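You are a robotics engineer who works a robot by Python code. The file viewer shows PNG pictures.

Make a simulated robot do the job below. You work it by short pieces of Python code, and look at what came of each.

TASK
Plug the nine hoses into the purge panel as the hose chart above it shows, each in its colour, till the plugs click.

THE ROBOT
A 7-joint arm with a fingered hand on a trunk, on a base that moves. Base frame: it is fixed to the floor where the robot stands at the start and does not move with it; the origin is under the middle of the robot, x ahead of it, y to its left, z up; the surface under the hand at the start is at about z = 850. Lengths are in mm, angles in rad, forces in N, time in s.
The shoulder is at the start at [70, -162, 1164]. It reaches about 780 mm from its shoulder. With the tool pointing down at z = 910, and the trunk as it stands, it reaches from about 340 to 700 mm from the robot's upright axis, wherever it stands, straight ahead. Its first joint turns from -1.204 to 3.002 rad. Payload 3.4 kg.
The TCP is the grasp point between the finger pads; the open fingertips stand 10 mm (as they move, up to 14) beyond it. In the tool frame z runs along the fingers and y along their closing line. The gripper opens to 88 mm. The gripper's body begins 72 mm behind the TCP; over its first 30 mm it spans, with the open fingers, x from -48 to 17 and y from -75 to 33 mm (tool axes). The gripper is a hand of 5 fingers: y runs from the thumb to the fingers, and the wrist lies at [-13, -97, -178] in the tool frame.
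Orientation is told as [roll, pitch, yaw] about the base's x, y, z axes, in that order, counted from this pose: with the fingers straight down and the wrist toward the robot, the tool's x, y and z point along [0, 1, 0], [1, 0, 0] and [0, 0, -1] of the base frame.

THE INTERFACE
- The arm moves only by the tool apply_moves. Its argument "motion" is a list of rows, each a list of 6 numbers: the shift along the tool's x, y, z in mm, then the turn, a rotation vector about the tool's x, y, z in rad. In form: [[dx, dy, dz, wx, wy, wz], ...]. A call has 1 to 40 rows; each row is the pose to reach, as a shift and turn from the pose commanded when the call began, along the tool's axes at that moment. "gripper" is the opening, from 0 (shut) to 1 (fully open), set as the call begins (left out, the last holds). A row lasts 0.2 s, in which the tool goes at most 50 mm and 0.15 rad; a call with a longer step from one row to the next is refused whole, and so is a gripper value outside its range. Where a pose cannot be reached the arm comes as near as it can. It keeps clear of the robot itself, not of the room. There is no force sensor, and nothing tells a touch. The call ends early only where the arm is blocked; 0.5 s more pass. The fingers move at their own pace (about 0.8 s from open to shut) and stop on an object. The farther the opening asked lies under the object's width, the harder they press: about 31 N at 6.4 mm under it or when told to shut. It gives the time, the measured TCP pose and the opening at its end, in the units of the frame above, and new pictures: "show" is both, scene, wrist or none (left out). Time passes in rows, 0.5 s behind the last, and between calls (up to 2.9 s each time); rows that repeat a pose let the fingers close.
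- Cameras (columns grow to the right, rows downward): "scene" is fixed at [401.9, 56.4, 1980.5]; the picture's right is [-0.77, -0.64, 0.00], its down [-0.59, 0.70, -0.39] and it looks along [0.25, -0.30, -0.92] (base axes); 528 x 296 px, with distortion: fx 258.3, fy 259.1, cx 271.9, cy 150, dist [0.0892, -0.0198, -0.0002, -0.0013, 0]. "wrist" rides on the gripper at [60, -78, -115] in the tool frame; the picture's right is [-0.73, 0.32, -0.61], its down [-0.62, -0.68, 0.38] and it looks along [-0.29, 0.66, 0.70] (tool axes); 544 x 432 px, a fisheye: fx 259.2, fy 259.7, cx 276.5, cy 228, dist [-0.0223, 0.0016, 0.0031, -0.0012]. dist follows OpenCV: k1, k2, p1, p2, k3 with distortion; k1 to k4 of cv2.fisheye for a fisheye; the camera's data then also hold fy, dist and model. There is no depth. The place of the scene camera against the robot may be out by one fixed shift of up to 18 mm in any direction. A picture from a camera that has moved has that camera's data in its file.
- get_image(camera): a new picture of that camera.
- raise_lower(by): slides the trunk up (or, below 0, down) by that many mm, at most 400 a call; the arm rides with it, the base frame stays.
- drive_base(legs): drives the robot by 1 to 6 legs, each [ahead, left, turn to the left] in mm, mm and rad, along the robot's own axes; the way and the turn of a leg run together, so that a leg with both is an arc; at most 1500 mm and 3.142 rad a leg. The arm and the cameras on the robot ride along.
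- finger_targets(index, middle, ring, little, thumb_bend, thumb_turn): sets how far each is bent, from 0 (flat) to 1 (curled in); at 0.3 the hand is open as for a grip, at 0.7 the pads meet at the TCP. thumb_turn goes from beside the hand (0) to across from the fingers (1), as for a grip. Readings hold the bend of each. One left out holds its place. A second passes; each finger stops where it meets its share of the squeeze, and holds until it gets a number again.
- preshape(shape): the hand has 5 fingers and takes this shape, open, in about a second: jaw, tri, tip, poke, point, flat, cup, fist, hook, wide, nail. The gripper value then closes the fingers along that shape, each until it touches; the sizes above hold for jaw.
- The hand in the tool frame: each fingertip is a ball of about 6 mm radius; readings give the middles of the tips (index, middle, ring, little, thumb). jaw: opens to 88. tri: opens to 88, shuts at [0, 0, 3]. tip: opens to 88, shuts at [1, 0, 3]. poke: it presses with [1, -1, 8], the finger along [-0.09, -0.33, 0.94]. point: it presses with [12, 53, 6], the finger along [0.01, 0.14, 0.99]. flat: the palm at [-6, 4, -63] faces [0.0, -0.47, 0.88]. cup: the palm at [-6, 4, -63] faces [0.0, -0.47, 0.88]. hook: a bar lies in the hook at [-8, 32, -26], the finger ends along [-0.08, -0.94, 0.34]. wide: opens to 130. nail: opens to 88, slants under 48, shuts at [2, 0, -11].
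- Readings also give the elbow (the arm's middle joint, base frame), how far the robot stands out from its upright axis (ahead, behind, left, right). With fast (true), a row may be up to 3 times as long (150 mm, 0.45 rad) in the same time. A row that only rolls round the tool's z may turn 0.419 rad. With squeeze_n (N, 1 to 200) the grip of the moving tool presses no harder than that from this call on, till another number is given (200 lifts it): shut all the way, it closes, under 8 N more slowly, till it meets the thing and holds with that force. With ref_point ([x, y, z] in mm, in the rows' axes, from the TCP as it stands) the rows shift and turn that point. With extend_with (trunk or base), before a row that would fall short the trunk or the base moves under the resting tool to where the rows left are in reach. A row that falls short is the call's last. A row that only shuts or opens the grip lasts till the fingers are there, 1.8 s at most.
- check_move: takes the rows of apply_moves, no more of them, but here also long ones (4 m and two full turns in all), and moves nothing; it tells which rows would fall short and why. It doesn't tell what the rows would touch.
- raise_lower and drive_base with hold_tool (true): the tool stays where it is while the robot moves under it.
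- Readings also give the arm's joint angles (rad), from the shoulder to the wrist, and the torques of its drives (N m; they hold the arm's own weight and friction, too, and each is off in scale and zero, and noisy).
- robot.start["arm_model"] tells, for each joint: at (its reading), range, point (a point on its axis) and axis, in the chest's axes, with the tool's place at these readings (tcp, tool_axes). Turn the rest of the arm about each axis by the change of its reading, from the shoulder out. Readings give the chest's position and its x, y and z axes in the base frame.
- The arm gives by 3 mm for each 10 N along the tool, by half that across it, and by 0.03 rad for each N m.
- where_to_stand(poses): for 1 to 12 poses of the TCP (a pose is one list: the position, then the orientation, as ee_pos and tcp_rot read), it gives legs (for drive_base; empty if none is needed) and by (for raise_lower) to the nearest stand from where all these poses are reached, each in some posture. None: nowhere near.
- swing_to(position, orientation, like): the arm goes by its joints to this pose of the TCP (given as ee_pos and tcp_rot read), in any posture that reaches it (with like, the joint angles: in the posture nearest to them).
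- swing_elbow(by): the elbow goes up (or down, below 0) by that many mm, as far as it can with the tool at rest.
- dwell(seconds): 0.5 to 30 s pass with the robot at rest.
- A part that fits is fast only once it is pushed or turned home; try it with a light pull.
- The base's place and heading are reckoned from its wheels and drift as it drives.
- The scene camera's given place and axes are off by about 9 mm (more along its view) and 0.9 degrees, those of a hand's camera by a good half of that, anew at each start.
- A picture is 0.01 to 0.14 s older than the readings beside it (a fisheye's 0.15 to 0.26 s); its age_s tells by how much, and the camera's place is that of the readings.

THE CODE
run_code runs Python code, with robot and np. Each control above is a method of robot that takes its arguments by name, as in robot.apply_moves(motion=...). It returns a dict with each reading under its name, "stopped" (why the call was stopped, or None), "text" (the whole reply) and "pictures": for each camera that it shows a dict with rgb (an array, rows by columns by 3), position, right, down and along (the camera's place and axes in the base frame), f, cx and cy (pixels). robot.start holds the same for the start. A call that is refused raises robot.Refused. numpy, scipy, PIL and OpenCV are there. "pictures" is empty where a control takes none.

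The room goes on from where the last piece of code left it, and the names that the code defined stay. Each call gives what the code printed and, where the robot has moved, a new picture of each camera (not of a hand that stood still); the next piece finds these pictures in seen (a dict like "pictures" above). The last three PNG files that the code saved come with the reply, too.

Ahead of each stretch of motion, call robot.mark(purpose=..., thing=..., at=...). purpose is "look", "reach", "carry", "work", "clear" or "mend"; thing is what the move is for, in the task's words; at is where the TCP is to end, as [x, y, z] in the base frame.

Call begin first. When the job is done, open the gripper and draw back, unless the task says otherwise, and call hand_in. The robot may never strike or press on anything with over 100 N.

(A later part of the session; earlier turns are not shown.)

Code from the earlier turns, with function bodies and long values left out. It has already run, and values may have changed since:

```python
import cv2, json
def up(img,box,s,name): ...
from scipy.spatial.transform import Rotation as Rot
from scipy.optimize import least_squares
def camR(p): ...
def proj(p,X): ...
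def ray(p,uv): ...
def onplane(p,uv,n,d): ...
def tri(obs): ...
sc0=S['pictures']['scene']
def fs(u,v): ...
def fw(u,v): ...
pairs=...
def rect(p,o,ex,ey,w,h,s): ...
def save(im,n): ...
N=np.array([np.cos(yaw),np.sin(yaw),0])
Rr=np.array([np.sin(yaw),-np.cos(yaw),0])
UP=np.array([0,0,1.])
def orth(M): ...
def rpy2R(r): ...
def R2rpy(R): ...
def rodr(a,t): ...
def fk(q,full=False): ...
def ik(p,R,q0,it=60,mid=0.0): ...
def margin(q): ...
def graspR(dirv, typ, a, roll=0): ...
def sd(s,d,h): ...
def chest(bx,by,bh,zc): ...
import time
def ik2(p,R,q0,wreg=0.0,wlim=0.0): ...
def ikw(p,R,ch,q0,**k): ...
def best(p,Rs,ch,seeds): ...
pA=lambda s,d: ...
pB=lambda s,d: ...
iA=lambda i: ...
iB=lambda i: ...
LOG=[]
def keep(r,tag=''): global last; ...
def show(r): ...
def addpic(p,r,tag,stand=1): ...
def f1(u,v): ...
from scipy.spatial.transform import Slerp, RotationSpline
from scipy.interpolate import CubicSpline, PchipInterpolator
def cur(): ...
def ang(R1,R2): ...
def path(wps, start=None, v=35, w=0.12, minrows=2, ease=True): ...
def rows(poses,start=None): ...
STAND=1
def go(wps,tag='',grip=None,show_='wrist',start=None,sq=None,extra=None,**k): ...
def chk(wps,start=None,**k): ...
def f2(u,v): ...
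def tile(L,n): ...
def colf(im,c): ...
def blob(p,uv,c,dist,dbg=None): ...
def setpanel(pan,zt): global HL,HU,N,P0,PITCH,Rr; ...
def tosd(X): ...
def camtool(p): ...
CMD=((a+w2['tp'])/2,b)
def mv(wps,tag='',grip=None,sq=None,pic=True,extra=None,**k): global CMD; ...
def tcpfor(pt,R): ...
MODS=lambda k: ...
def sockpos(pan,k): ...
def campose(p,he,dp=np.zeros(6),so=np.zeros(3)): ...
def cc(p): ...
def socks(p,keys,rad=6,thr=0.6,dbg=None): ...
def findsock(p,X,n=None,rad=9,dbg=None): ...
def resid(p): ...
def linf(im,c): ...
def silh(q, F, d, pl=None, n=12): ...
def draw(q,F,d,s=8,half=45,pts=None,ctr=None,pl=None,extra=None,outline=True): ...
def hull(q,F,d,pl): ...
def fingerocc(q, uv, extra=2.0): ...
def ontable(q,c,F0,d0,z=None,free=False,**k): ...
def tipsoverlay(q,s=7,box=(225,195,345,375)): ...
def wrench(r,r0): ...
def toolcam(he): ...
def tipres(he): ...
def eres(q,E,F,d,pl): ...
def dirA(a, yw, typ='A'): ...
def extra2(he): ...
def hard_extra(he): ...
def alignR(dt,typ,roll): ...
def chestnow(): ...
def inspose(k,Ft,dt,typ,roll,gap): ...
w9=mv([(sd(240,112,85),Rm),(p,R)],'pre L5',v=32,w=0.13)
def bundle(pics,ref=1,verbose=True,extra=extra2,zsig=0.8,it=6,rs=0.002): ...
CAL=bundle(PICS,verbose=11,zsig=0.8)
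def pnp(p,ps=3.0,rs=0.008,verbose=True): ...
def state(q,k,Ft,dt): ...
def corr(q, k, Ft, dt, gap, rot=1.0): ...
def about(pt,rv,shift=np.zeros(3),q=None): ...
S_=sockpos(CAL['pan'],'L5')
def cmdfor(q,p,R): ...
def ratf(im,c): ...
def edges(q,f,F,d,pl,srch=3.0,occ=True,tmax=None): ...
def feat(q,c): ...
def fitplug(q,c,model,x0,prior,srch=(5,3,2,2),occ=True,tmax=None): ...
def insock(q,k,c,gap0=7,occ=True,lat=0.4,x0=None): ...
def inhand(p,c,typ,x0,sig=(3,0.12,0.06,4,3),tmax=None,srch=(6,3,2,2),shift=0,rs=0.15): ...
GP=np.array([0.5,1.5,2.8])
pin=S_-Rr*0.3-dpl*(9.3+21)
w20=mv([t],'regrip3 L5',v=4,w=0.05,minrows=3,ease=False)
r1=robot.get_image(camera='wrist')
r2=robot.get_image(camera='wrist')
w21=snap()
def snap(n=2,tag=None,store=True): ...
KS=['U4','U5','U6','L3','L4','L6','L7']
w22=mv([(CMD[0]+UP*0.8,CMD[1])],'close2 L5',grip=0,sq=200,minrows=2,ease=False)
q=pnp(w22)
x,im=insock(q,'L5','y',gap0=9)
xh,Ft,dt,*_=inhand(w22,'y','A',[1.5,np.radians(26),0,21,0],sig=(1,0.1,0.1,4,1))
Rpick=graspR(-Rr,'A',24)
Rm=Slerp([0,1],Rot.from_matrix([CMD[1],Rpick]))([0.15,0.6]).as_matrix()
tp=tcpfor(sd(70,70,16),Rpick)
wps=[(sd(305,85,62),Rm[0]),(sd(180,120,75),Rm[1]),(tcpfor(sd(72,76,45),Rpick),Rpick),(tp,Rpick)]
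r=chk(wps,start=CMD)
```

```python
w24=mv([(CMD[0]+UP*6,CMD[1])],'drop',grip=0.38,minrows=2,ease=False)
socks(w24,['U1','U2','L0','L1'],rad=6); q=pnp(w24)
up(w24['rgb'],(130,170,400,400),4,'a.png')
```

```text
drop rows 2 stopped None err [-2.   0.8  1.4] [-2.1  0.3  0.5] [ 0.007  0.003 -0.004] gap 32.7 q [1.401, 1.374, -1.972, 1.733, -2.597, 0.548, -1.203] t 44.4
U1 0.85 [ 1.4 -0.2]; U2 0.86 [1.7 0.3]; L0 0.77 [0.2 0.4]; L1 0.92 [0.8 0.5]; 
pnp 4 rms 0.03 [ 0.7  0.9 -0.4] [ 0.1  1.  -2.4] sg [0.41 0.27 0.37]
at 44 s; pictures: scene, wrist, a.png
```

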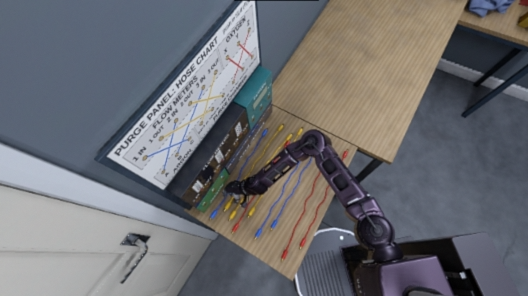

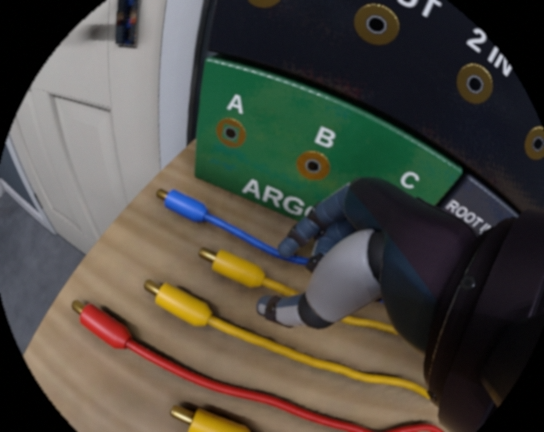

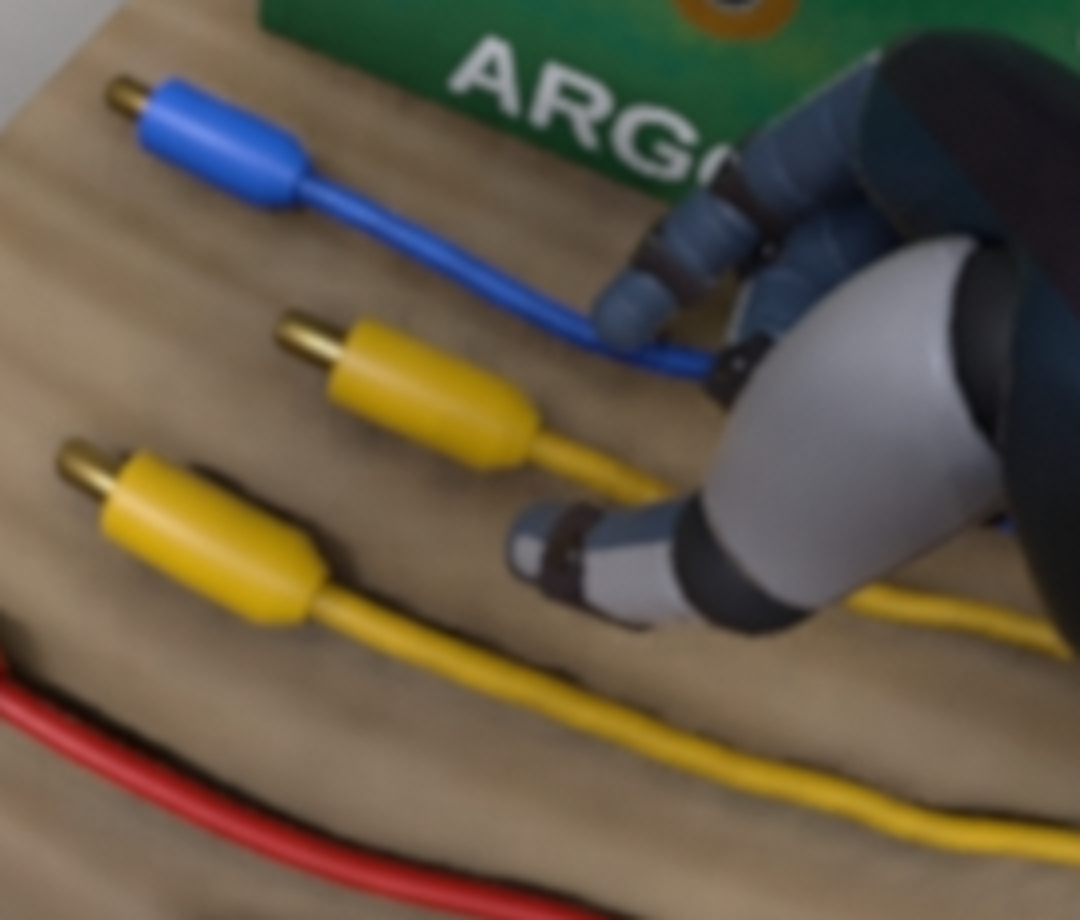

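```python
from scipy.linalg import solve
NS=26; LH=402.0
def rod_init(pts):
    # pts: polyline (s,d) from the held plug's face to the far plug's face
    pts=np.array(pts,float); L=np.r_[0,np.cumsum(np.linalg.norm(np.diff(pts,axis=0),axis=1))]
    t=np.r_[0,np.cumsum(SEG)]/SEG.sum()*L[-1]
    return np.c_[np.interp(t,L,pts[:,0]),np.interp(t,L,pts[:,1]),RAD]
SEG=np.r_[34,np.ones(NS)*LH/NS,34]; NN=len(SEG)+1; RAD=np.r_[7.5,7.5,np.ones(NN-4)*3.4,7.5,7.5]
def rod_step(X,fixed,ell=70,mu=0.6,mp=150,it=25,Nf=None,wall=True):
    m=np.r_[0,np.ones(NS)*LH/NS,0]; m=np.r_[m/2,0]+np.r_[0,m/2]; m[[0,1,-2,-1]]+=mp/2
    EI=ell**3; X0=X.copy(); X=X.copy()
    for i,p in fixed.items(): X[i]=p
    D=np.zeros((NN-2,NN))
    for i in range(NN-2):
        D[i,i]=1/SEG[i]; D[i,i+1]=-1/SEG[i]-1/SEG[i+1]; D[i,i+2]=1/SEG[i+1]
    kb=np.ones(NN-2)*EI/(LH/NS); kb[[0,-1]]*=2; B=np.kron(D.T@(kb[:,None]*D),np.eye(3)); ks=3000.; kc=200.
    free=np.array([3*i+j for i in range(NN) if i not in fixed for j in range(3)]); Nf=m.copy() if Nf is None else Nf
    for _ in range(it):
        g=B@X.ravel(); H=B.copy(); g=g.reshape(-1,3); g[:,2]+=m
        e=np.diff(X,axis=0); l=np.linalg.norm(e,axis=1); t=e/l[:,None]; f=ks*(l-SEG)
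        g[:-1]-=f[:,None]*t; g[1:]+=f[:,None]*t
        for i in range(NN-1):
            K=ks*np.outer(t[i],t[i])+max(f[i],0)/l[i]*np.eye(3); a=3*i
            H[a:a+3,a:a+3]+=K; H[a+3:a+6,a+3:a+6]+=K; H[a:a+3,a+3:a+6]-=K; H[a+3:a+6,a:a+3]-=K
        pen=np.maximum(0,RAD-X[:,2]); Nf=0.6*Nf+0.4*kc*pen; g[:,2]-=kc*pen; dg=np.zeros((NN,3)); dg[:,2]=kc*(X[:,2]<RAD+0.02)
        if wall:
            pw=np.where((X[:,0]<545)&(X[:,0]>-30)&(X[:,1]>-15),np.maximum(0,RAD+np.r_[14,np.zeros(NN-2),0]*0-X[:,1]),0); g[:,1]-=kc*pw; dg[:,1]+=kc*(pw>0)
        u=(X-X0)[:,:2]; c=mu*Nf/np.sqrt((u**2).sum(1)+0.01); g[:,:2]+=c[:,None]*u; dg[:,:2]+=c[:,None]; dg+=0.3
        H[np.diag_indices(3*NN)]+=dg.ravel()
        dx=np.zeros(3*NN); dx[free]=-solve(H[np.ix_(free,free)],g.ravel()[free],assume_a='pos'); X+=dx.reshape(-1,3)*min(1,8/max(np.abs(dx).max(),1e-9))
    return X,Nf
def rod_run(X,way,step=9,**k):
    # way: list of (s,d,h,heading deg of the pin: 0 = to the panel, +90 = left, pitch deg) for the pinch point
    way=np.array([list(w)+[0]*(5-len(w)) for w in way],float); L=np.r_[0,np.cumsum(np.maximum(np.linalg.norm(np.diff(way[:,:3],axis=0),axis=1),np.abs(np.diff(way[:,3]))*1.5)+1e-6)]
    f=PchipInterpolator(L,way); Nf=None; tr=[]
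    for t in np.linspace(0,L[-1],int(L[-1]/step)+2):
        w=f(t); a,b=np.radians(w[3:5]); d=np.array([-np.sin(a)*np.cos(b),-np.cos(a)*np.cos(b),np.sin(b)])
        X,Nf=rod_step(X,{0:w[:3]+d*22,1:w[:3]-d*12},Nf=Nf,it=10,**k); tr.append(X[-1].copy())
    for _ in range(3): X,Nf=rod_step(X,{0:w[:3]+d*22,1:w[:3]-d*12},Nf=Nf,it=10,**k)
    return X,np.array(tr)
def farplug(X):
    v=X[-1]-X[-2]; return ((X[-1]+X[-2])/2).round(0),round(np.degrees(np.arctan2(-v[0],-v[1])))
q9=cc(w9)
print('seen y1',tosd(onplane(q9,[(309,78),(320,97),(335,118),(355,140),(372,155),(384,176)],UP,853.5)).round(0)[:,:2].tolist())
print('seen y1 w20',tosd(onplane(cc(w20),[(338,66),(352,80),(370,97),(400,130),(420,160),(428,185),(433,205)],UP,853.5)).round(0)[:,:2].tolist())
t=time.time()
for ell,mu,mp in [(50,.6,150),(75,.6,150),(100,.6,150),(100,.6,60),(130,.6,100)]:
    X=rod_init([(60,60),(530,57)]); X,tr=rod_run(X,[(82,60,7.5,90),(114,80,68,90),(240,112,85,36),(322,55,58,0)],ell=ell,mu=mu,mp=mp)
    print(ell,mu,mp,farplug(X),'max d',X[:,1].max().round(),X[::4].round().astype(int).tolist())
print(time.time()-t)
```

```text
seen y1 [[585.0, -7.0], [553.0, 19.0], [526.0, 48.0], [504.0, 79.0], [494.0, 103.0], [474.0, 123.0]]
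seen y1 w20 [[613.0, -10.0], [586.0, 15.0], [559.0, 44.0], [518.0, 87.0], [485.0, 114.0], [458.0, 126.0], [438.0, 135.0]]
50 0.6 150 (array([514.,  57.,   7.]), -89) max d 118.0 [[322, 33, 58], [309, 106, 41], [262, 109, 8], [268, 55, 3], [328, 46, 3], [389, 56, 3], [450, 58, 4], [531, 57, 7]]
75 0.6 150 (array([520.,  60.,   7.]), -101) max d 125.0 [[322, 33, 58], [311, 110, 49], [271, 114, 13], [282, 58, 3], [336, 30, 3], [397, 34, 3], [458, 47, 4], [536, 63, 7]]
100 0.6 150 (array([545.,  60.,   7.]), -113) max d 147.0 [[322, 33, 58], [317, 113, 61], [312, 145, 22], [331, 94, 2], [368, 46, 3], [426, 27, 3], [486, 36, 5], [561, 67, 7]]
100 0.6 60 (array([562.,  50.,   8.]), -104) max d 150.0 [[322, 33, 58], [315, 113, 60], [317, 150, 24], [345, 105, 2], [383, 57, 3], [439, 34, 3], [500, 36, 4], [578, 55, 8]]
130 0.6 100 (array([573.,  16.,   7.]), -30) max d 183.0 [[322, 33, 58], [326, 113, 52], [352, 163, 32], [405, 183, 12], [461, 163, 4], [506, 121, 3], [541, 71, 5], [581, 1, 8]]
3.360651969909668
at 44 s; pictures: none, as the robot has not moved
```

```python
obsy=np.array([[585,-7],[553,19],[526,48],[504,79],[494,103],[474,123]],float)
for ell,mu,mp in [(130,.3,60),(160,.6,60),(160,.6,150),(200,.6,100),(130,.6,30),(110,.3,60),(160,1.0,60)]:
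    X=rod_init([(60,60),(530,57)]); X,tr=rod_run(X,[(82,60,7.5,90),(114,80,68,90),(240,112,85,36),(322,55,58,0)],ell=ell,mu=mu,mp=mp,wall=False)
    print(ell,mu,mp,farplug(X),'max d',X[:,1].max().round(),X[2::4].round().astype(int).tolist())
sc=seen['scene']
def topview(p,s=1.3,name='a.png',h=4,box=(-80,720,-60,470)):
    im=rect(p,sd(box[0],box[2],h),Rr,-N,box[1]-box[0],box[3]-box[2],s).copy()
    for a in range(0,box[1],100): cv2.line(im,(int((a-box[0])*s),0),(int((a-box[0])*s),8),(255,255,255),1); cv2.putText(im,str(a),(int((a-box[0])*s)+2,20),0,0.4,(255,255,255))
    for a in range(0,box[3],100): cv2.line(im,(0,int((a-box[2])*s)),(8,int((a-box[2])*s)),(255,255,255),1); cv2.putText(im,str(a),(10,int((a-box[2])*s)+4),0,0.4,(255,255,255))
    return im
# calibrate the scene camera on the start picture
pts3=[];pts2=[]
for k,(a,b) in pairs.items():
    if k[0] in 'byr': pts3.append(np.r_[CAL['pts'][k],CAL['zp']]); pts2.append(fs(*a))
for k,kk in {'A':'L0','B':'L1','C':'L2','X':'U6','Y':'U7','Z':'U8'}.items(): pts3.append(sockpos(CAL['pan'],kk)); pts2.append(fs(*pairs[k][0]))
def scam(p,x):
    q=dict(p); q['position']=np.array(sc0['position'])+x[:3]; q['right'],q['down'],q['along']=camR(sc0)@Rot.from_rotvec(x[3:]).as_matrix().T; return q
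r=least_squares(lambda x:np.r_[(proj(scam(sc0,x),pts3)-pts2).ravel()/0.5,x/[15,15,20,.015,.015,.015]],np.zeros(6),loss='soft_l1'); SCX=r.x; print(SCX,np.abs(r.fun[:-6]).mean()*0.5)
def scene(n=3):
    ims=[robot.get_image(camera='scene')['pictures']['scene'] for _ in range(n)]; p=dict(ims[0]); p['rgb']=np.mean([i['rgb'].astype(float) for i in ims],0).astype(np.uint8); return scam(p,SCX)
save(topview(scene()),'a.png')
```

```text
130 0.3 60 (array([626.,  60.,   8.]), -48) max d 178.0 [[323, 82, 57], [342, 138, 42], [387, 172, 21], [446, 177, 7], [504, 156, 3], [555, 122, 4], [602, 82, 6]]
160 0.6 60 (array([602.,  51.,   8.]), -40) max d 187.0 [[323, 82, 57], [339, 140, 46], [380, 178, 26], [438, 185, 10], [494, 162, 3], [541, 122, 3], [582, 76, 6]]
160 0.6 150 (array([566.,  34.,   7.]), -26) max d 193.0 [[322, 82, 57], [335, 141, 47], [373, 183, 27], [430, 192, 11], [483, 165, 3], [523, 118, 3], [552, 64, 6]]
200 0.6 100 (array([641., 115.,   7.]), -59) max d 192.0 [[323, 82, 57], [343, 138, 47], [386, 177, 31], [443, 192, 15], [503, 184, 6], [560, 162, 3], [614, 132, 5]]
130 0.6 30 (array([574.,   3.,   8.]), -30) max d 177.0 [[322, 82, 57], [337, 140, 43], [380, 174, 20], [438, 169, 6], [487, 132, 3], [525, 84, 4], [558, 31, 6]]
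110 0.3 60 (array([580.,  12.,   8.]), -29) max d 178.0 [[322, 82, 57], [338, 139, 40], [381, 174, 17], [440, 172, 4], [492, 140, 3], [532, 93, 4], [564, 40, 6]]
160 1.0 60 (array([565.,  23.,   8.]), -29) max d 189.0 [[322, 82, 57], [334, 141, 47], [372, 182, 26], [429, 185, 9], [479, 152, 3], [518, 104, 4], [549, 51, 6]]
[ -7.869   2.318 -16.902   0.02   -0.008   0.007] 0.27529504828033663
at 44 s; pictures: a.png
```

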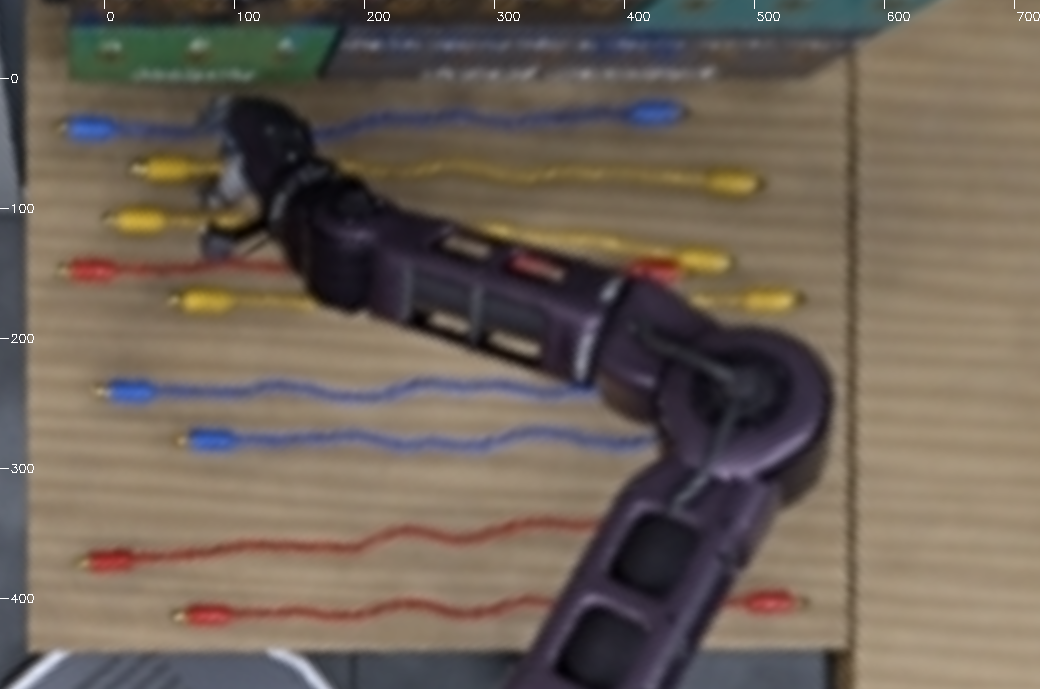

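```python
ROD=dict(ell=120,mu=0.45,mp=50)
for way in ([(52,70,7.5,90),(70,90,70,85),(190,120,85,30),(258,56,57,0)],
            [(52,70,7.5,90),(60,110,110,80),(170,150,140,20),(258,100,90,0),(258,56,57,0)],
            [(52,70,7.5,90),(50,120,130,70),(150,150,190,10),(258,100,110,0),(258,56,57,0)],
            [(52,70,7.5,90),(60,130,90,80),(170,190,110,40),(258,110,75,0),(258,56,57,0)]):
    for k in (ROD,dict(ell=130,mu=0.6,mp=30),dict(ell=110,mu=0.4,mp=80)):
        X=rod_init([(30,70),(500,80)]); X,tr=rod_run(X,way,**k); print(farplug(X),X[6::4,:2].round().astype(int).tolist())
    print()
q=cc(w24); F,d,pl,E,e,sg=ontable(q,'y',onplane(q,[(213,261)],UP,CAL['zp'])[0],-Rr); print(tosd(F),np.degrees(np.arctan2(d@-Rr,d@N)),pl['rb'],len(E),e)
print('blue hose',tosd(onplane(q,[(215,219),(240,232),(260,244),(280,255)],UP,853.4)).round(0).tolist(),'y2',tosd(onplane(q,[(190,307),(215,322)],UP,857)).round(0).tolist())
```

```text
(array([525.,  37.,   8.]), -35) [[272, 141], [312, 180], [371, 184], [425, 156], [469, 113], [507, 64]]
(array([523.,  33.,   8.]), -36) [[271, 141], [312, 180], [370, 182], [424, 152], [467, 108], [504, 59]]
(array([528.,  37.,   7.]), -36) [[271, 141], [312, 179], [371, 182], [425, 154], [470, 111], [509, 63]]

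(array([501.,  81.,   8.]), -35) [[260, 143], [286, 194], [340, 215], [398, 197], [444, 156], [482, 107]]
(array([497.,  82.,   8.]), -36) [[259, 144], [283, 195], [336, 216], [393, 197], [439, 156], [478, 108]]
(array([463.,  60.,   7.]), -20) [[258, 143], [280, 195], [334, 217], [390, 195], [428, 147], [453, 90]]

(array([497., 141.,   8.]), -46) [[253, 143], [267, 199], [312, 235], [373, 232], [427, 204], [474, 163]]
(array([490., 151.,   8.]), -50) [[250, 143], [259, 200], [301, 238], [361, 237], [416, 210], [465, 172]]
(array([430.,  86.,   7.]), -19) [[247, 143], [252, 200], [297, 234], [355, 220], [395, 174], [420, 117]]

(array([513.,  70.,   8.]), -35) [[265, 143], [297, 190], [353, 206], [410, 186], [456, 145], [494, 97]]
(array([513.,  74.,   8.]), -38) [[264, 143], [294, 191], [349, 208], [406, 187], [453, 147], [493, 100]]
(array([481.,  48.,   7.]), -19) [[265, 142], [296, 190], [352, 207], [408, 184], [446, 136], [470, 79]]

[29.728 69.058  7.4  ] 89.63204866923404 7.702113135344393 112 0.09020391807982264
blue hose [[12.0, 36.0, 4.0], [34.0, 38.0, 4.0], [52.0, 40.0, 4.0], [69.0, 42.0, 4.0]] y2 [[30.0, 108.0, 8.0], [48.0, 110.0, 8.0]]
at 44 s; pictures: none, as the robot has not moved
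```

```python
GP0=np.array([0.5,0.5,2.8])
def pickpose(F,d,typ='A',a=28,roll=0,L=23,dz=0.7):
    R=graspR(d,typ,a,roll); return F-d*L+UP*dz-R@GP0,R
p,R=pickpose(F,d); t=cmdfor(q,p,R)
robot.mark(purpose='reach',thing='yellow hose, left plug',at=[float(v) for v in t[0]])
w25=mv([(t[0]+UP*7+Rr*3,t[1]),t],'down y1',grip=0.28,v=9,w=0.06,minrows=3,ease=False)
def intool(q,F,d,typ='A'):
    Ft_=q['tR'].T@(F-q['tp']); d_=q['tR'].T@d; s_=1 if typ=='A' else -1; a=np.arctan2(d_[2],s_*d_[0]); rel=Ft_-[0.5,0,2.8]
    L_=(rel[[0,2]]@d_[[0,2]])/(d_[[0,2]]@d_[[0,2]]); x=np.array([rel[1]-L_*d_[1],a,np.arcsin(d_[1]),L_,rel@[-s_*np.sin(a),0,np.cos(a)]])
    print('in tool y %.1f tilt %.1f yaw %.1f len %.1f drop %.1f'%(x[0],*np.degrees(x[1:3]),x[3],x[4])); return x
socks(w25,['U1','U2','L0','L1'],rad=6); q=pnp(w25); F,d,pl,E,e,sg=ontable(q,'y',F,d); print(tosd(F),pl['rb'],len(E),e); xt=intool(q,F,d)
save(draw(q,F,d,s=6,half=60,pts=E[:,:2]),'a.png')
```

```text
down y1 rows 3 stopped None err [-2.7  2.4  1.4] [-1.7  1.1 -0.4] [ 0.004  0.006 -0.007] gap 22.7 q [1.316, 1.326, -1.936, 1.682, -2.719, 0.483, -1.044] t 45.6
U1 0.58 [-0.3  2.4]; U2 0.88 [-0.5  1.5]; L0 0.77 [-1.2  1.8]; L1 0.91 [-1.1  1.4]; 
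pnp 3 rms 0.06 [0.5 0.1 1.3] [-0.9  3.3 -4.4] sg [0.53 0.37 0.53]
[29.606 69.769  7.4  ] 7.76808548642635 110 0.146184975038409
in tool y 0.2 tilt 27.9 yaw -1.1 len 23.0 drop 1.7
at 46 s; pictures: scene, wrist, a.png
```

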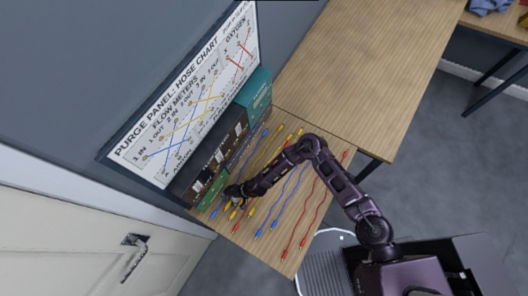

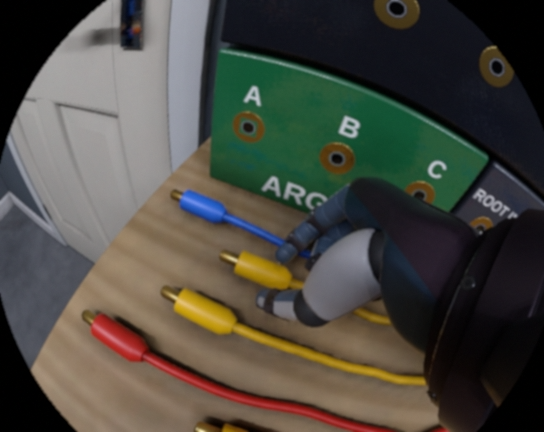

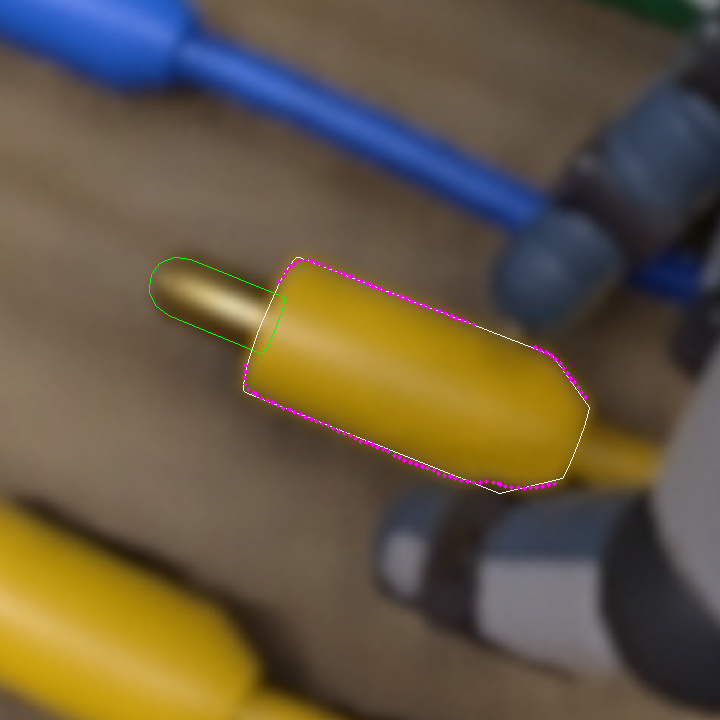

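```python
mv([(CMD[0]-UP*1.0,CMD[1])],'close y1',grip=0,sq=5,minrows=2,ease=False,pic=False)
w26=mv([(CMD[0],CMD[1])],'squeeze y1',grip=0,sq=200,minrows=1,ease=False)
w26['dp']=w25['dp']; socks(w26,['U2','L0','L1'],rad=6); q=pnp(w26); F,d,pl,E,e,sg=ontable(q,'y',F,d); print(tosd(F),pl['rb'],len(E),e); xt=intool(q,F,d)
xh,Ft,dt,E,e,sg,qt=inhand(w26,'y','A',xt,sig=(1,0.1,0.1,4,1)); print(last['fingertips'])
save(draw(qt,Ft,dt,s=6,half=60,pts=E[:,:2]),'a.png')
```

```text
close y1 rows 2 stopped None err [-1.   0.7  1.1] None [ 0.002  0.004 -0.007] gap 12.6 q [1.314, 1.328, -1.936, 1.681, -2.721, 0.48, -1.044] t 46.7
squeeze y1 rows 1 stopped None err [-0.7  0.5  0.8] [-1.7 -0.8  0.1] [ 0.002  0.004 -0.007] gap 11.3 q [1.312, 1.328, -1.936, 1.681, -2.723, 0.48, -1.042] t 47.5
U2 0.85 [1.5 0.7]; L0 0.77 [1.  0.3]; L1 0.91 [1.3 0.3]; 
pnp 3 rms 0.07 [0.6 1.  1.1] [-1.3  3.5 -4.5] sg [0.54 0.36 0.52]
[30.987 69.688  7.4  ] 7.772317341337739 65 0.13633524662631658
in tool y 0.5 tilt 27.8 yaw -2.6 len 22.7 drop 0.8
inhand y -0.5 tilt 31.1 yaw -0.2 len 22.4 drop -0.7 rb 7.72 66 0.11
[[1.7, 10.0, 3.5], [-6.6, -2.8, -46.4], [-21.3, -4.9, -53.1], [-29.3, -5.4, -56.8], [-0.2, -11.9, 2.3]]
at 47 s; pictures: scene, wrist, a.png
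```

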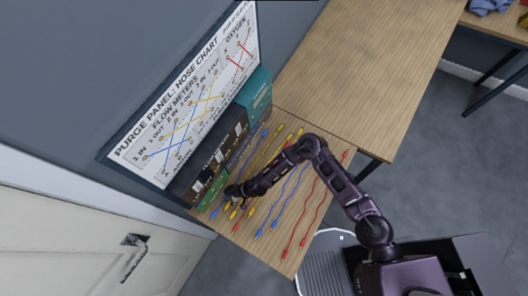

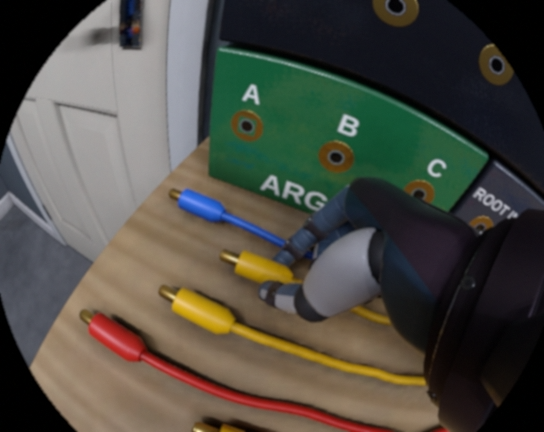

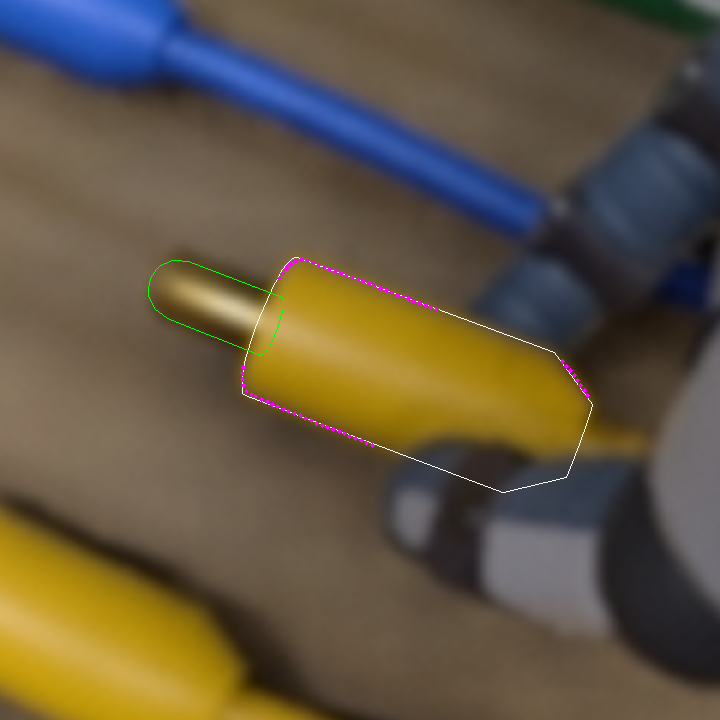

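```python
def xpose(x,typ):
    s_=1 if typ=='A' else -1; d=dirA(x[1],x[2],typ); dn=np.array([-s_*np.sin(x[1]),0,np.cos(x[1])]); return np.array([0.5,x[0],2.8])+dn*x[4]+d*x[3],d
def hd(deg,pitch=0):
    a,b=np.radians([deg,pitch]); return (N*np.cos(a)-Rr*np.sin(a))*np.cos(b)+UP*np.sin(b)
def way(s,d,h,head,typ,a,roll=0,pitch=0):
    R=graspR(hd(head,pitch),typ,a,roll); return sd(s,d,h)-R@GP0,R
def carry(wps,tag,thing,**k):
    ps=path(wps,start=CMD,**{a:b for a,b in k.items() if a in('v','w')})
    r=robot.check_move(motion=rows(ps[::-1][::2][::-1] if len(ps)>40 else ps,CMD))
    if 'every row' not in r['text']: print(r['text']); return None
    robot.mark(purpose=k.pop('purpose','carry'),thing=thing,at=[float(v) for v in wps[-1][0]])
    return mv(wps,tag,**k)
XT=xt; Ft,dt=xpose(XT,'A')
p,R=inspose('L4',Ft,dt,'A',20,25)
wps=[way(54,76,50,88,'A',28),way(65,115,115,75,'A',28,3),way(170,150,140,22,'A',28,14),way(252,100,90,2,'A',28,20),(p+np.array([1,1.5,0]),R)]
w27=carry(wps,'pre L4','yellow hose, plug for HOOD IN',v=38,w=0.13)
KS=['U3','U4','U5','U6','L2','L3','L4','L5']
socks(w27,KS,rad=8); q=pnp(w27); resid(w27)
xh,Ft,dt,E,e,sg,qt=inhand(w27,'y','A',XT,sig=(0.4,0.02,0.03,2,0.4)); F,d,S_=state(q,'L4',Ft,dt)
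save(np.clip(draw(q,F,d,s=7,half=55,ctr=proj(q,F+d*5)[0],extra=[S_],pts=E[:,:2])*1.3,0,255).astype(np.uint8),'a.png')
```

```text
pre L4 rows 17 stopped None err [0.2 2.6 1.2] [-1.7 -0.6  1.3] [ 0.006  0.003 -0.007] gap 9.0 q [0.129, 1.513, -0.442, 1.679, -2.18, 1.337, -0.286] t 53.0
U3 0.76 [ 8.4 12.8]; U4 0.76 [ 1.3 13.6]; U5 0.83 [0.8 6.1]; U6 0 None; L2 0 None; L3 0 None; L4 0 None; L5 0.74 [1.  4.1]; 
pnp 4 rms 0.11 [ 2.2 -1.8  1.8] [ 7.9  1.6 -2.5] sg [0.15 0.09 0.1 ]
pre L4 {'U3': [-0.1, 0.0], 'U4': [0.2, 0.1], 'U5': [-0.1, -0.0], 'L5': [0.0, -0.1]}
inhand y 1.0 tilt 27.0 yaw 1.2 len 23.0 drop 0.5 rb 7.73 67 0.1
L4 tip (right,out,up) [3.8 8.8 2.7] face [ 2.7 22.8  2.9] dir deg right,up [ 4.4 -0.7]
at 53 s; pictures: scene, wrist, a.png
```

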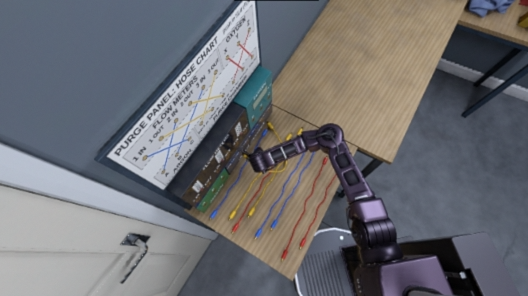

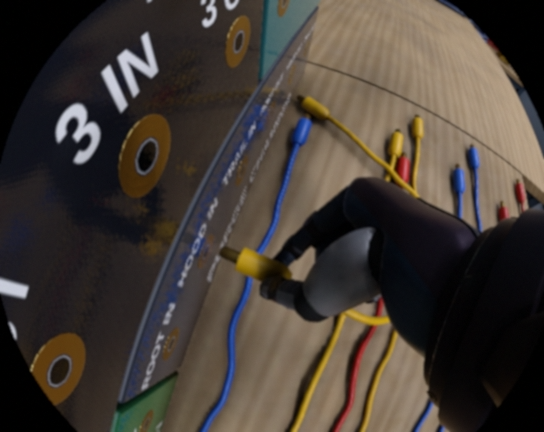

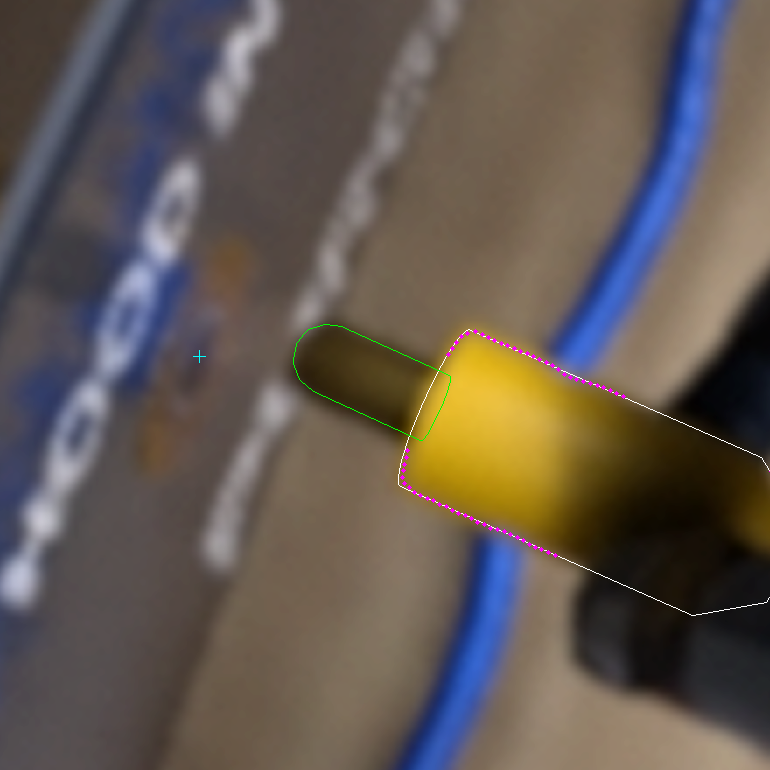

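```python
def look(p,prev,k,c,typ,x0,ks,sig=(0.4,0.02,0.03,2,0.4),shift=0,rad=6,thr=0.55,srch=(4,2,2),name='a.png',gain=1.3):
    global q,Ft,dt,F,d,S_,xh
    if prev is not None and 'dp' in prev: p['dp']=prev['dp'].copy()
    socks(p,ks,rad=rad,thr=thr); q=pnp(p)
    xh,Ft,dt,E,e,sg,qt=inhand(p,c,typ,x0,sig=sig,shift=shift,srch=srch); F,d,S_=state(q,k,Ft,dt)
    if name: save(np.clip(draw(q,F,d,s=6,half=50,ctr=proj(q,F)[0],extra=[S_],pts=E[:,:2])*gain,0,255).astype(np.uint8),name)
XH=xh.copy()
robot.mark(purpose='work',thing='yellow plug into HOOD IN',at=[float(v) for v in corr(q,'L4',Ft,dt,0)[0]])
w28=mv([corr(q,'L4',Ft,dt,17.5)],'near L4',v=5,w=0.04,minrows=3,ease=False)
look(w28,w27,'L4','y','A',XH,['U3','U4','U5','L3','L5'])
```

```text
near L4 rows 3 stopped None err [-1.6  0.4  1.5] [-1.4 -0.8  1.5] [-0.     0.002 -0.004] gap 10.7 q [0.108, 1.527, -0.457, 1.672, -2.196, 1.26, -0.339] t 54.1
U3 0.72 [-1.6  0.3]; U4 0.76 [-1.9 -3.4]; U5 0.89 [-1.8 -2.8]; L3 0.81 [-0.2  1.1]; L5 0.58 [-0.7 -1.8]; 
pnp 5 rms 0.35 [ 2.  -1.3  0.6] [  8.    0.  -12.4] sg [0.12 0.09 0.08]
inhand y 0.3 tilt 26.0 yaw 2.6 len 23.3 drop 0.8 rb 7.71 69 0.19
L4 tip (right,out,up) [ 0.7  3.7 -0.7] face [ 0.2 17.7 -0.8] dir deg right,up [2.  0.6]
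at 54 s; pictures: scene, wrist, a.png
```

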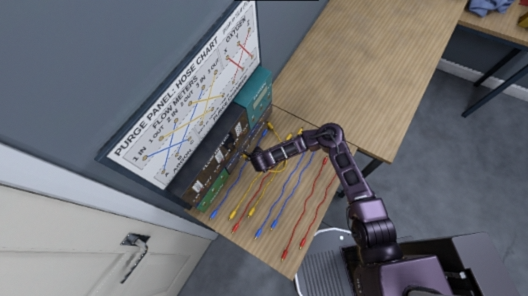

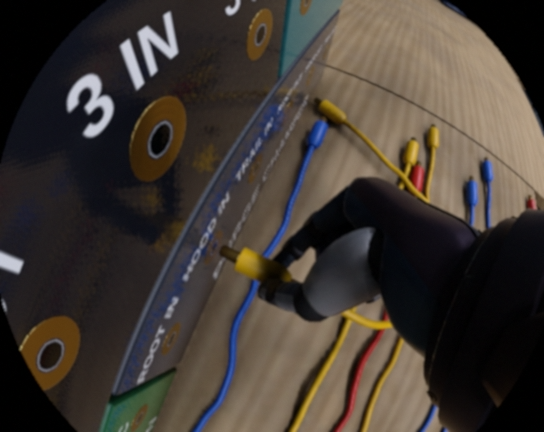

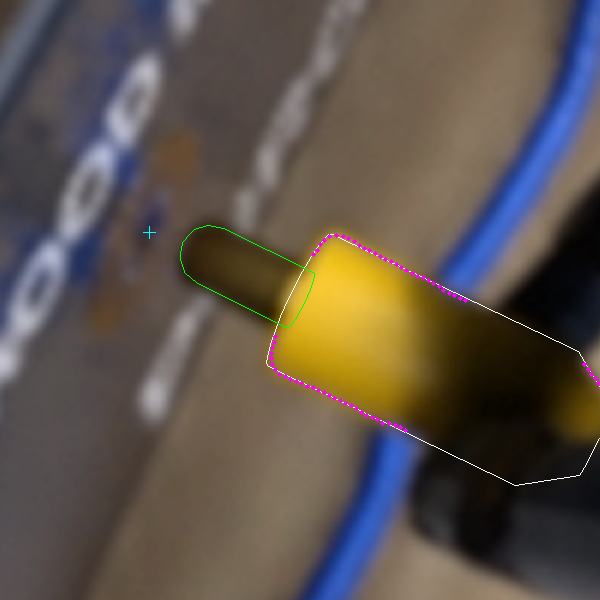

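```python
XH=xh.copy(); FREE=last
t=corr(q,'L4',Ft,dt,16,rot=0.5)
w29=mv([t,(t[0]+N*11.5,t[1])],'enter L4',v=3,w=0.04,minrows=5,ease=False)
look(w29,w28,'L4','y','A',XH,['U3','U4','U5'],sig=(0.6,0.04,0.06,3,0.6),rad=8,srch=(6,3,2,2),shift=1); print(wrench(last,FREE))
```

```text
enter L4 rows 5 stopped None err [-3.2 -1.1  1. ] [-4.6 -2.8 -0.7] [ 0.002  0.001 -0.007] gap 9.9 q [0.148, 1.48, -0.44, 1.611, -2.211, 1.279, -0.422] t 55.6
U3 0.83 [ 1.6 -5.6]; U4 0.74 [ 4.8 -3.4]; U5 0.81 [ 4. -0.]; 
pnp 3 rms 0.1 [ 1.9 -0.   1. ] [ 7.3  2.4 -2.2] sg [0.8  0.18 0.26]
inhand y 0.6 tilt 23.9 yaw 1.7 len 21.8 drop 0.9 rb 7.77 69 0.07
L4 tip (right,out,up) [ 0.  -5.1 -0.2] face [-0.1  8.9 -0.8] dir deg right,up [0.5 2.6]
(array([-4.395,  0.12 , -1.444]), array([-4.579, -0.503, -0.44 ]), array([-0.579,  0.039,  0.093]))
at 56 s; pictures: scene, wrist, a.png
```

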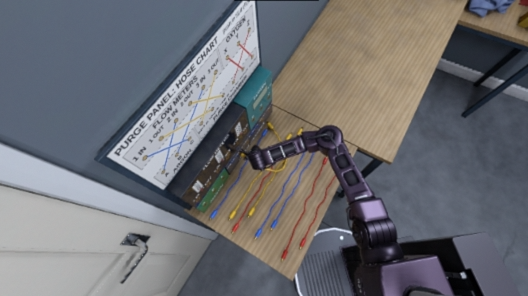

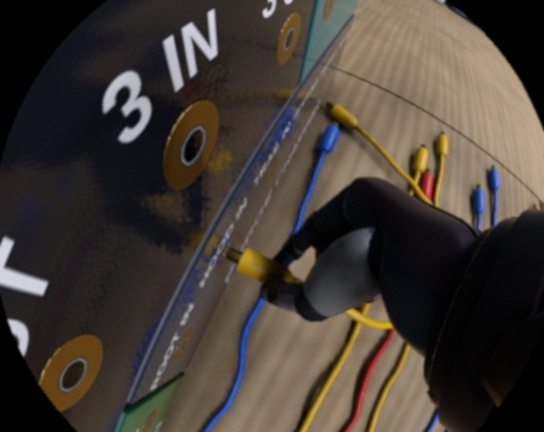

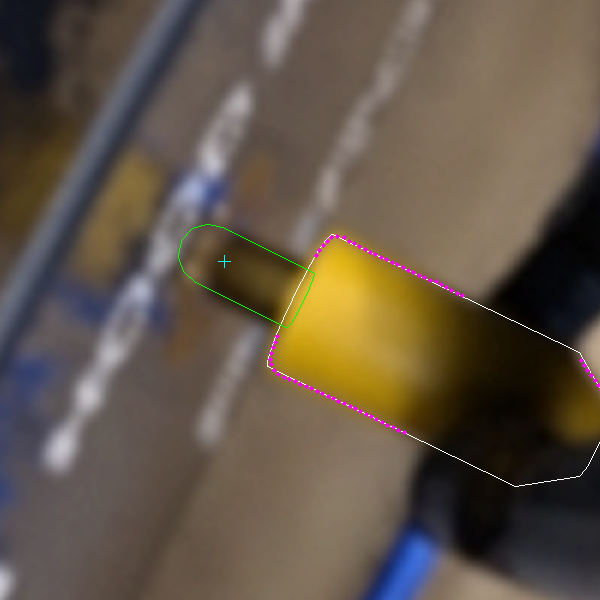

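```python
XH=xh.copy()
w30=mv([(CMD[0]+N*7+UP*1.0,CMD[1])],'push L4',v=3,w=0.04,minrows=3,ease=False)
look(w30,w29,'L4','y','A',XH,['U3','U4','U5'],sig=(0.6,0.04,0.06,3,0.6),rad=8,srch=(6,3,2,2),shift=2,thr=0.45); print(wrench(last,FREE),tosd(q['position']))
```

```text
push L4 rows 3 stopped None err [-7.3 -0.9  0.6] [-6.2 -2.  -1.8] [ 0.003  0.004 -0.009] gap 9.4 q [0.182, 1.449, -0.433, 1.578, -2.222, 1.306, -0.463] t 56.8
U3 0.82 [-0.6  1.7]; U4 0.68 [-4.   5.3]; U5 0.83 [-2.7  3. ]; 
pnp 3 rms 0.09 [ 1.7 -1.4  2. ] [ 6.7  1.8 -2.2] sg [0.79 0.18 0.22]
inhand y 1.9 tilt 24.5 yaw -1.3 len 19.1 drop 0.7 rb 7.68 64 0.09
L4 tip (right,out,up) [-0.1 -6.9  0.7] face [ 0.5  7.1 -0. ] dir deg right,up [-2.4  2.9]
(array([-8.376, -1.881, -2.48 ]), array([-8.691,  0.906, -1.873]), array([-0.334, -0.437,  0.275])) [228.857  26.759 216.898]
at 57 s; pictures: scene, wrist, a.png
```

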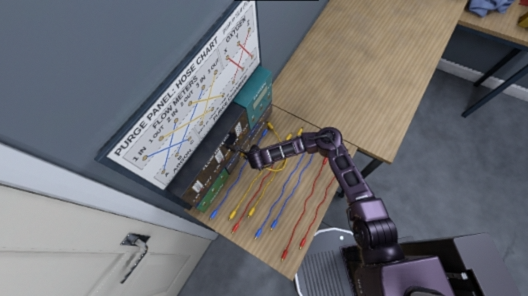

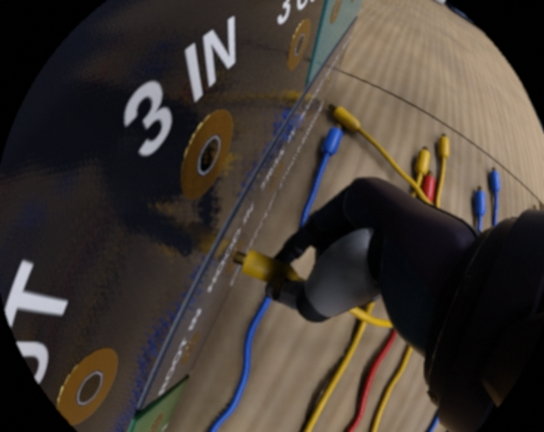

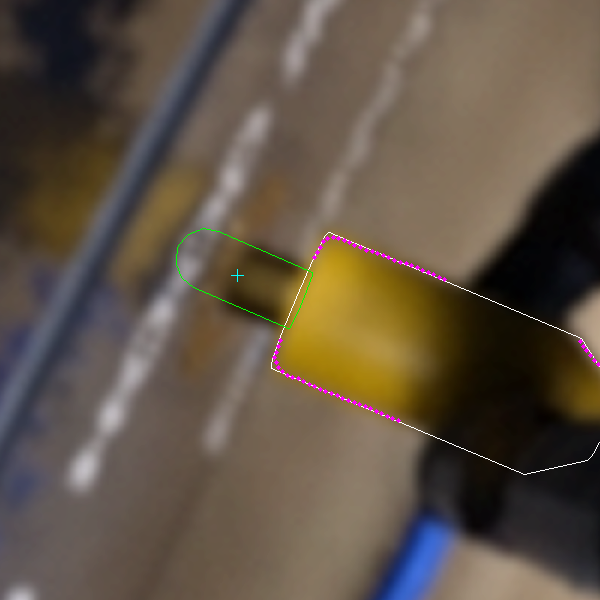

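```python
def raw(poses,tag,grip=None,sq=None,pic=True):
    global CMD
    kw=dict(motion=rows(poses,CMD))
    if grip is not None: kw['gripper']=float(grip)
    if sq is not None: kw['squeeze_n']=sq
    r=keep(robot.apply_moves(**kw),tag); CMD=(np.array(poses[-1][0],float),poses[-1][1]); p,R=cur(); out=None; ec=None
    if pic: out=snap(); out['cmd']=CMD; out['obs']={}; ec=tosd(camtool(out)[0])-tosd(CMD[0])
    print(tag,'rows',len(poses),'stopped',r['stopped'],'err s,d,h',(tosd(p)-tosd(CMD[0])).round(1),None if ec is None else ec.round(1),'gap',r['finger_gap'],'t',r['clock'])
    return out
XH=xh.copy(); c0=CMD[0].copy()
offs=[(-2,0),(-3,1.5),(-2,3),(0,3),(0,0),(-1,-2.5),(-3,-2),(-1.5,1)]
w31=raw([(c0+Rr*a+UP*b+N*1.5,CMD[1]) for a,b in offs],'wiggle L4')
look(w31,w30,'L4','y','A',XH,['U3','U4','U5'],sig=(0.6,0.04,0.06,3,0.6),rad=8,srch=(7,3,2,2),shift=3,thr=0.45); print(wrench(last,FREE),tosd(q['position']))
```

```text
wiggle L4 rows 8 stopped None err s,d,h [1.6 6.8 0.9] [1.5 7.5 0.5] gap 10.5 t 58.9
U3 0.81 [-2.1  3. ]; U4 0.61 [-0.1 -3.1]; U5 0.8 [ 1.5 -3.3]; 
pnp 3 rms 0.14 [ 2.  -1.3  0.2] [ 8.6  2.7 -3.6] sg [0.79 0.18 0.22]
inhand y 2.4 tilt 25.4 yaw -1.6 len 19.4 drop 0.6 rb 7.68 65 0.07
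L4 tip (right,out,up) [-0.6 -8.4  1.2] face [0.1 5.6 0.7] dir deg right,up [-3.1  2.1]
(array([-9.861, -2.283, -2.206]), array([-9.93 ,  0.876, -2.816]), array([-0.185, -0.246,  0.179])) [228.282  25.491 217.953]
at 59 s; pictures: scene, wrist, a.png
```

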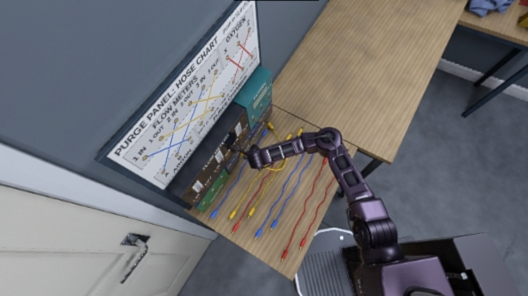

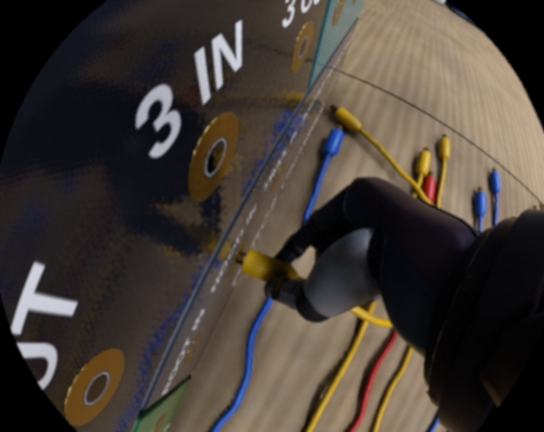

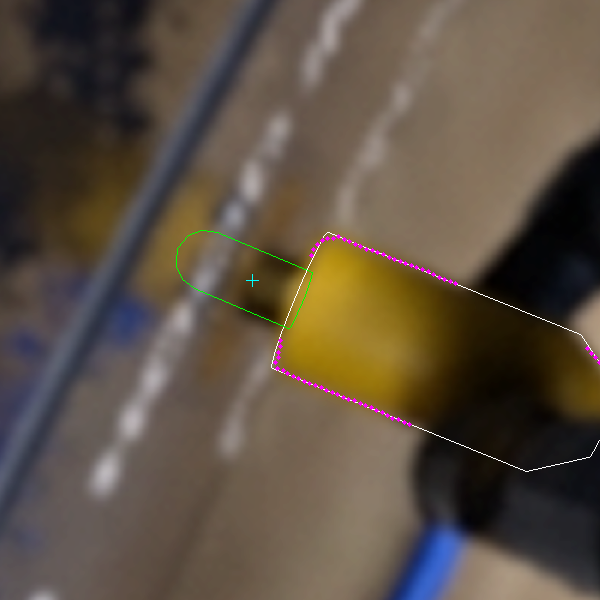

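```python
XH=xh.copy(); c0=CMD[0].copy()
def wig(c0,R,adv,n,r=2.0,cen=(0,0),per=5,ph=0):
    out=[]
    for i in range(n):
        a=ph+2*np.pi*i/per; rr=r if i<n-1 else 0; f=min(1,(i+1)/2)
        out.append((c0+N*adv*min(1,(i+1)/(n-2))+Rr*(cen[0]*f+rr*np.cos(a))+UP*(cen[1]*f+rr*np.sin(a)),R))
    return out
w32=raw(wig(c0,CMD[1],8,11,2.0,(-2,0.3),ph=np.pi),'wiggle2 L4')
look(w32,w31,'L4','y','A',XH,['U3','U4','U5'],sig=(0.6,0.04,0.06,3,0.6),rad=8,srch=(7,3,2,2),shift=3,thr=0.45); print(wrench(last,FREE),tosd(q['position']))
```

```text
wiggle2 L4 rows 11 stopped None err s,d,h [0.2 7.4 1.8] [0.3 7.8 1. ] gap 11.3 t 61.4
U3 0.68 [-0.2  1.5]; U4 0.09 [-2.   5.3]; U5 0.47 [-0.9  3. ]; 
pnp 2 rms 0.0 [ 2.2 -2.6  1. ] [ 1.4  1.3 -3. ] sg [0.78 0.31 0.31]
inhand y 2.8 tilt 24.3 yaw -1.1 len 19.1 drop -0.3 rb 7.69 66 0.1
L4 tip (right,out,up) [ -1.2 -15.6   4.1] face [-0.7 -1.6  3.4] dir deg right,up [-2.1  2.9]
(array([-14.953,  -5.096,   0.729]), array([-13.37 ,   1.452,  -8.32 ]), array([ 0.384, -0.027,  0.157])) [225.457  17.725 219.442]
at 61 s; pictures: scene, wrist, a.png
```

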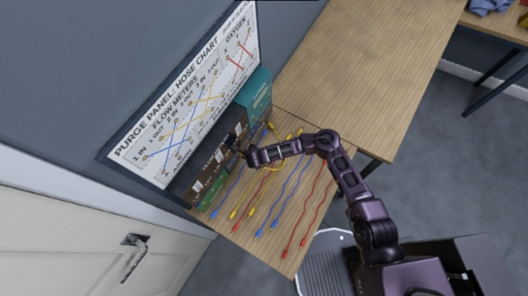

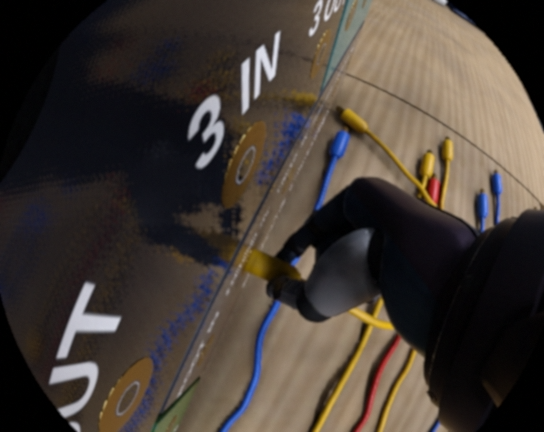

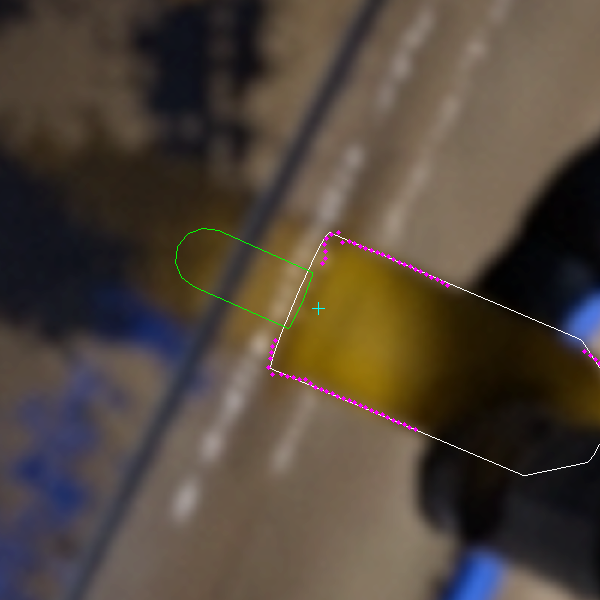

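```python
XH=xh.copy()
robot.mark(purpose='work',thing='light pull on the yellow plug in HOOD IN',at=[float(v) for v in CMD[0]-N*15])
w33=mv([(CMD[0]-N*15+Rr*1.5,CMD[1])],'pull L4',v=6,minrows=3,ease=False)
XH[3]+=4
look(w33,w32,'L4','y','A',XH,['U3','U4','U5'],sig=(0.8,0.04,0.06,3,0.8),rad=8,srch=(7,3,2,2),shift=0,thr=0.4); print(wrench(last,FREE),tosd(q['position']))
```

```text
pull L4 rows 3 stopped None err [2.3 1.4 0.7] [ 1.8  0.3 -0.9] [ 0.004 -0.006 -0.006] gap 10.3 q [0.232, 1.47, -0.503, 1.595, -2.218, 1.288, -0.435] t 62.4
U3 0.74 [ 7.3 -0.4]; U4 0.28 [ 6.8 -2.3]; U5 0.74 [3.8 0.7]; 
pnp 2 rms 0.0 [ 3.3 -1.1  1.5] [ 1.8  2.2 -4.3] sg [0.8  0.29 0.32]
inhand y 1.9 tilt 25.1 yaw 0.1 len 23.1 drop -2.6 rb 7.66 69 0.29
L4 tip (right,out,up) [ -1.3 -15.7   5.2] face [-1.  -1.7  4.6] dir deg right,up [-1.4  2.3]
(array([ 8.997,  1.517, -0.944]), array([7.723, 0.778, 4.888]), array([-0.185, -0.077,  0.059])) [225.16   23.159 218.268]
at 62 s; pictures: scene, wrist, a.png
```

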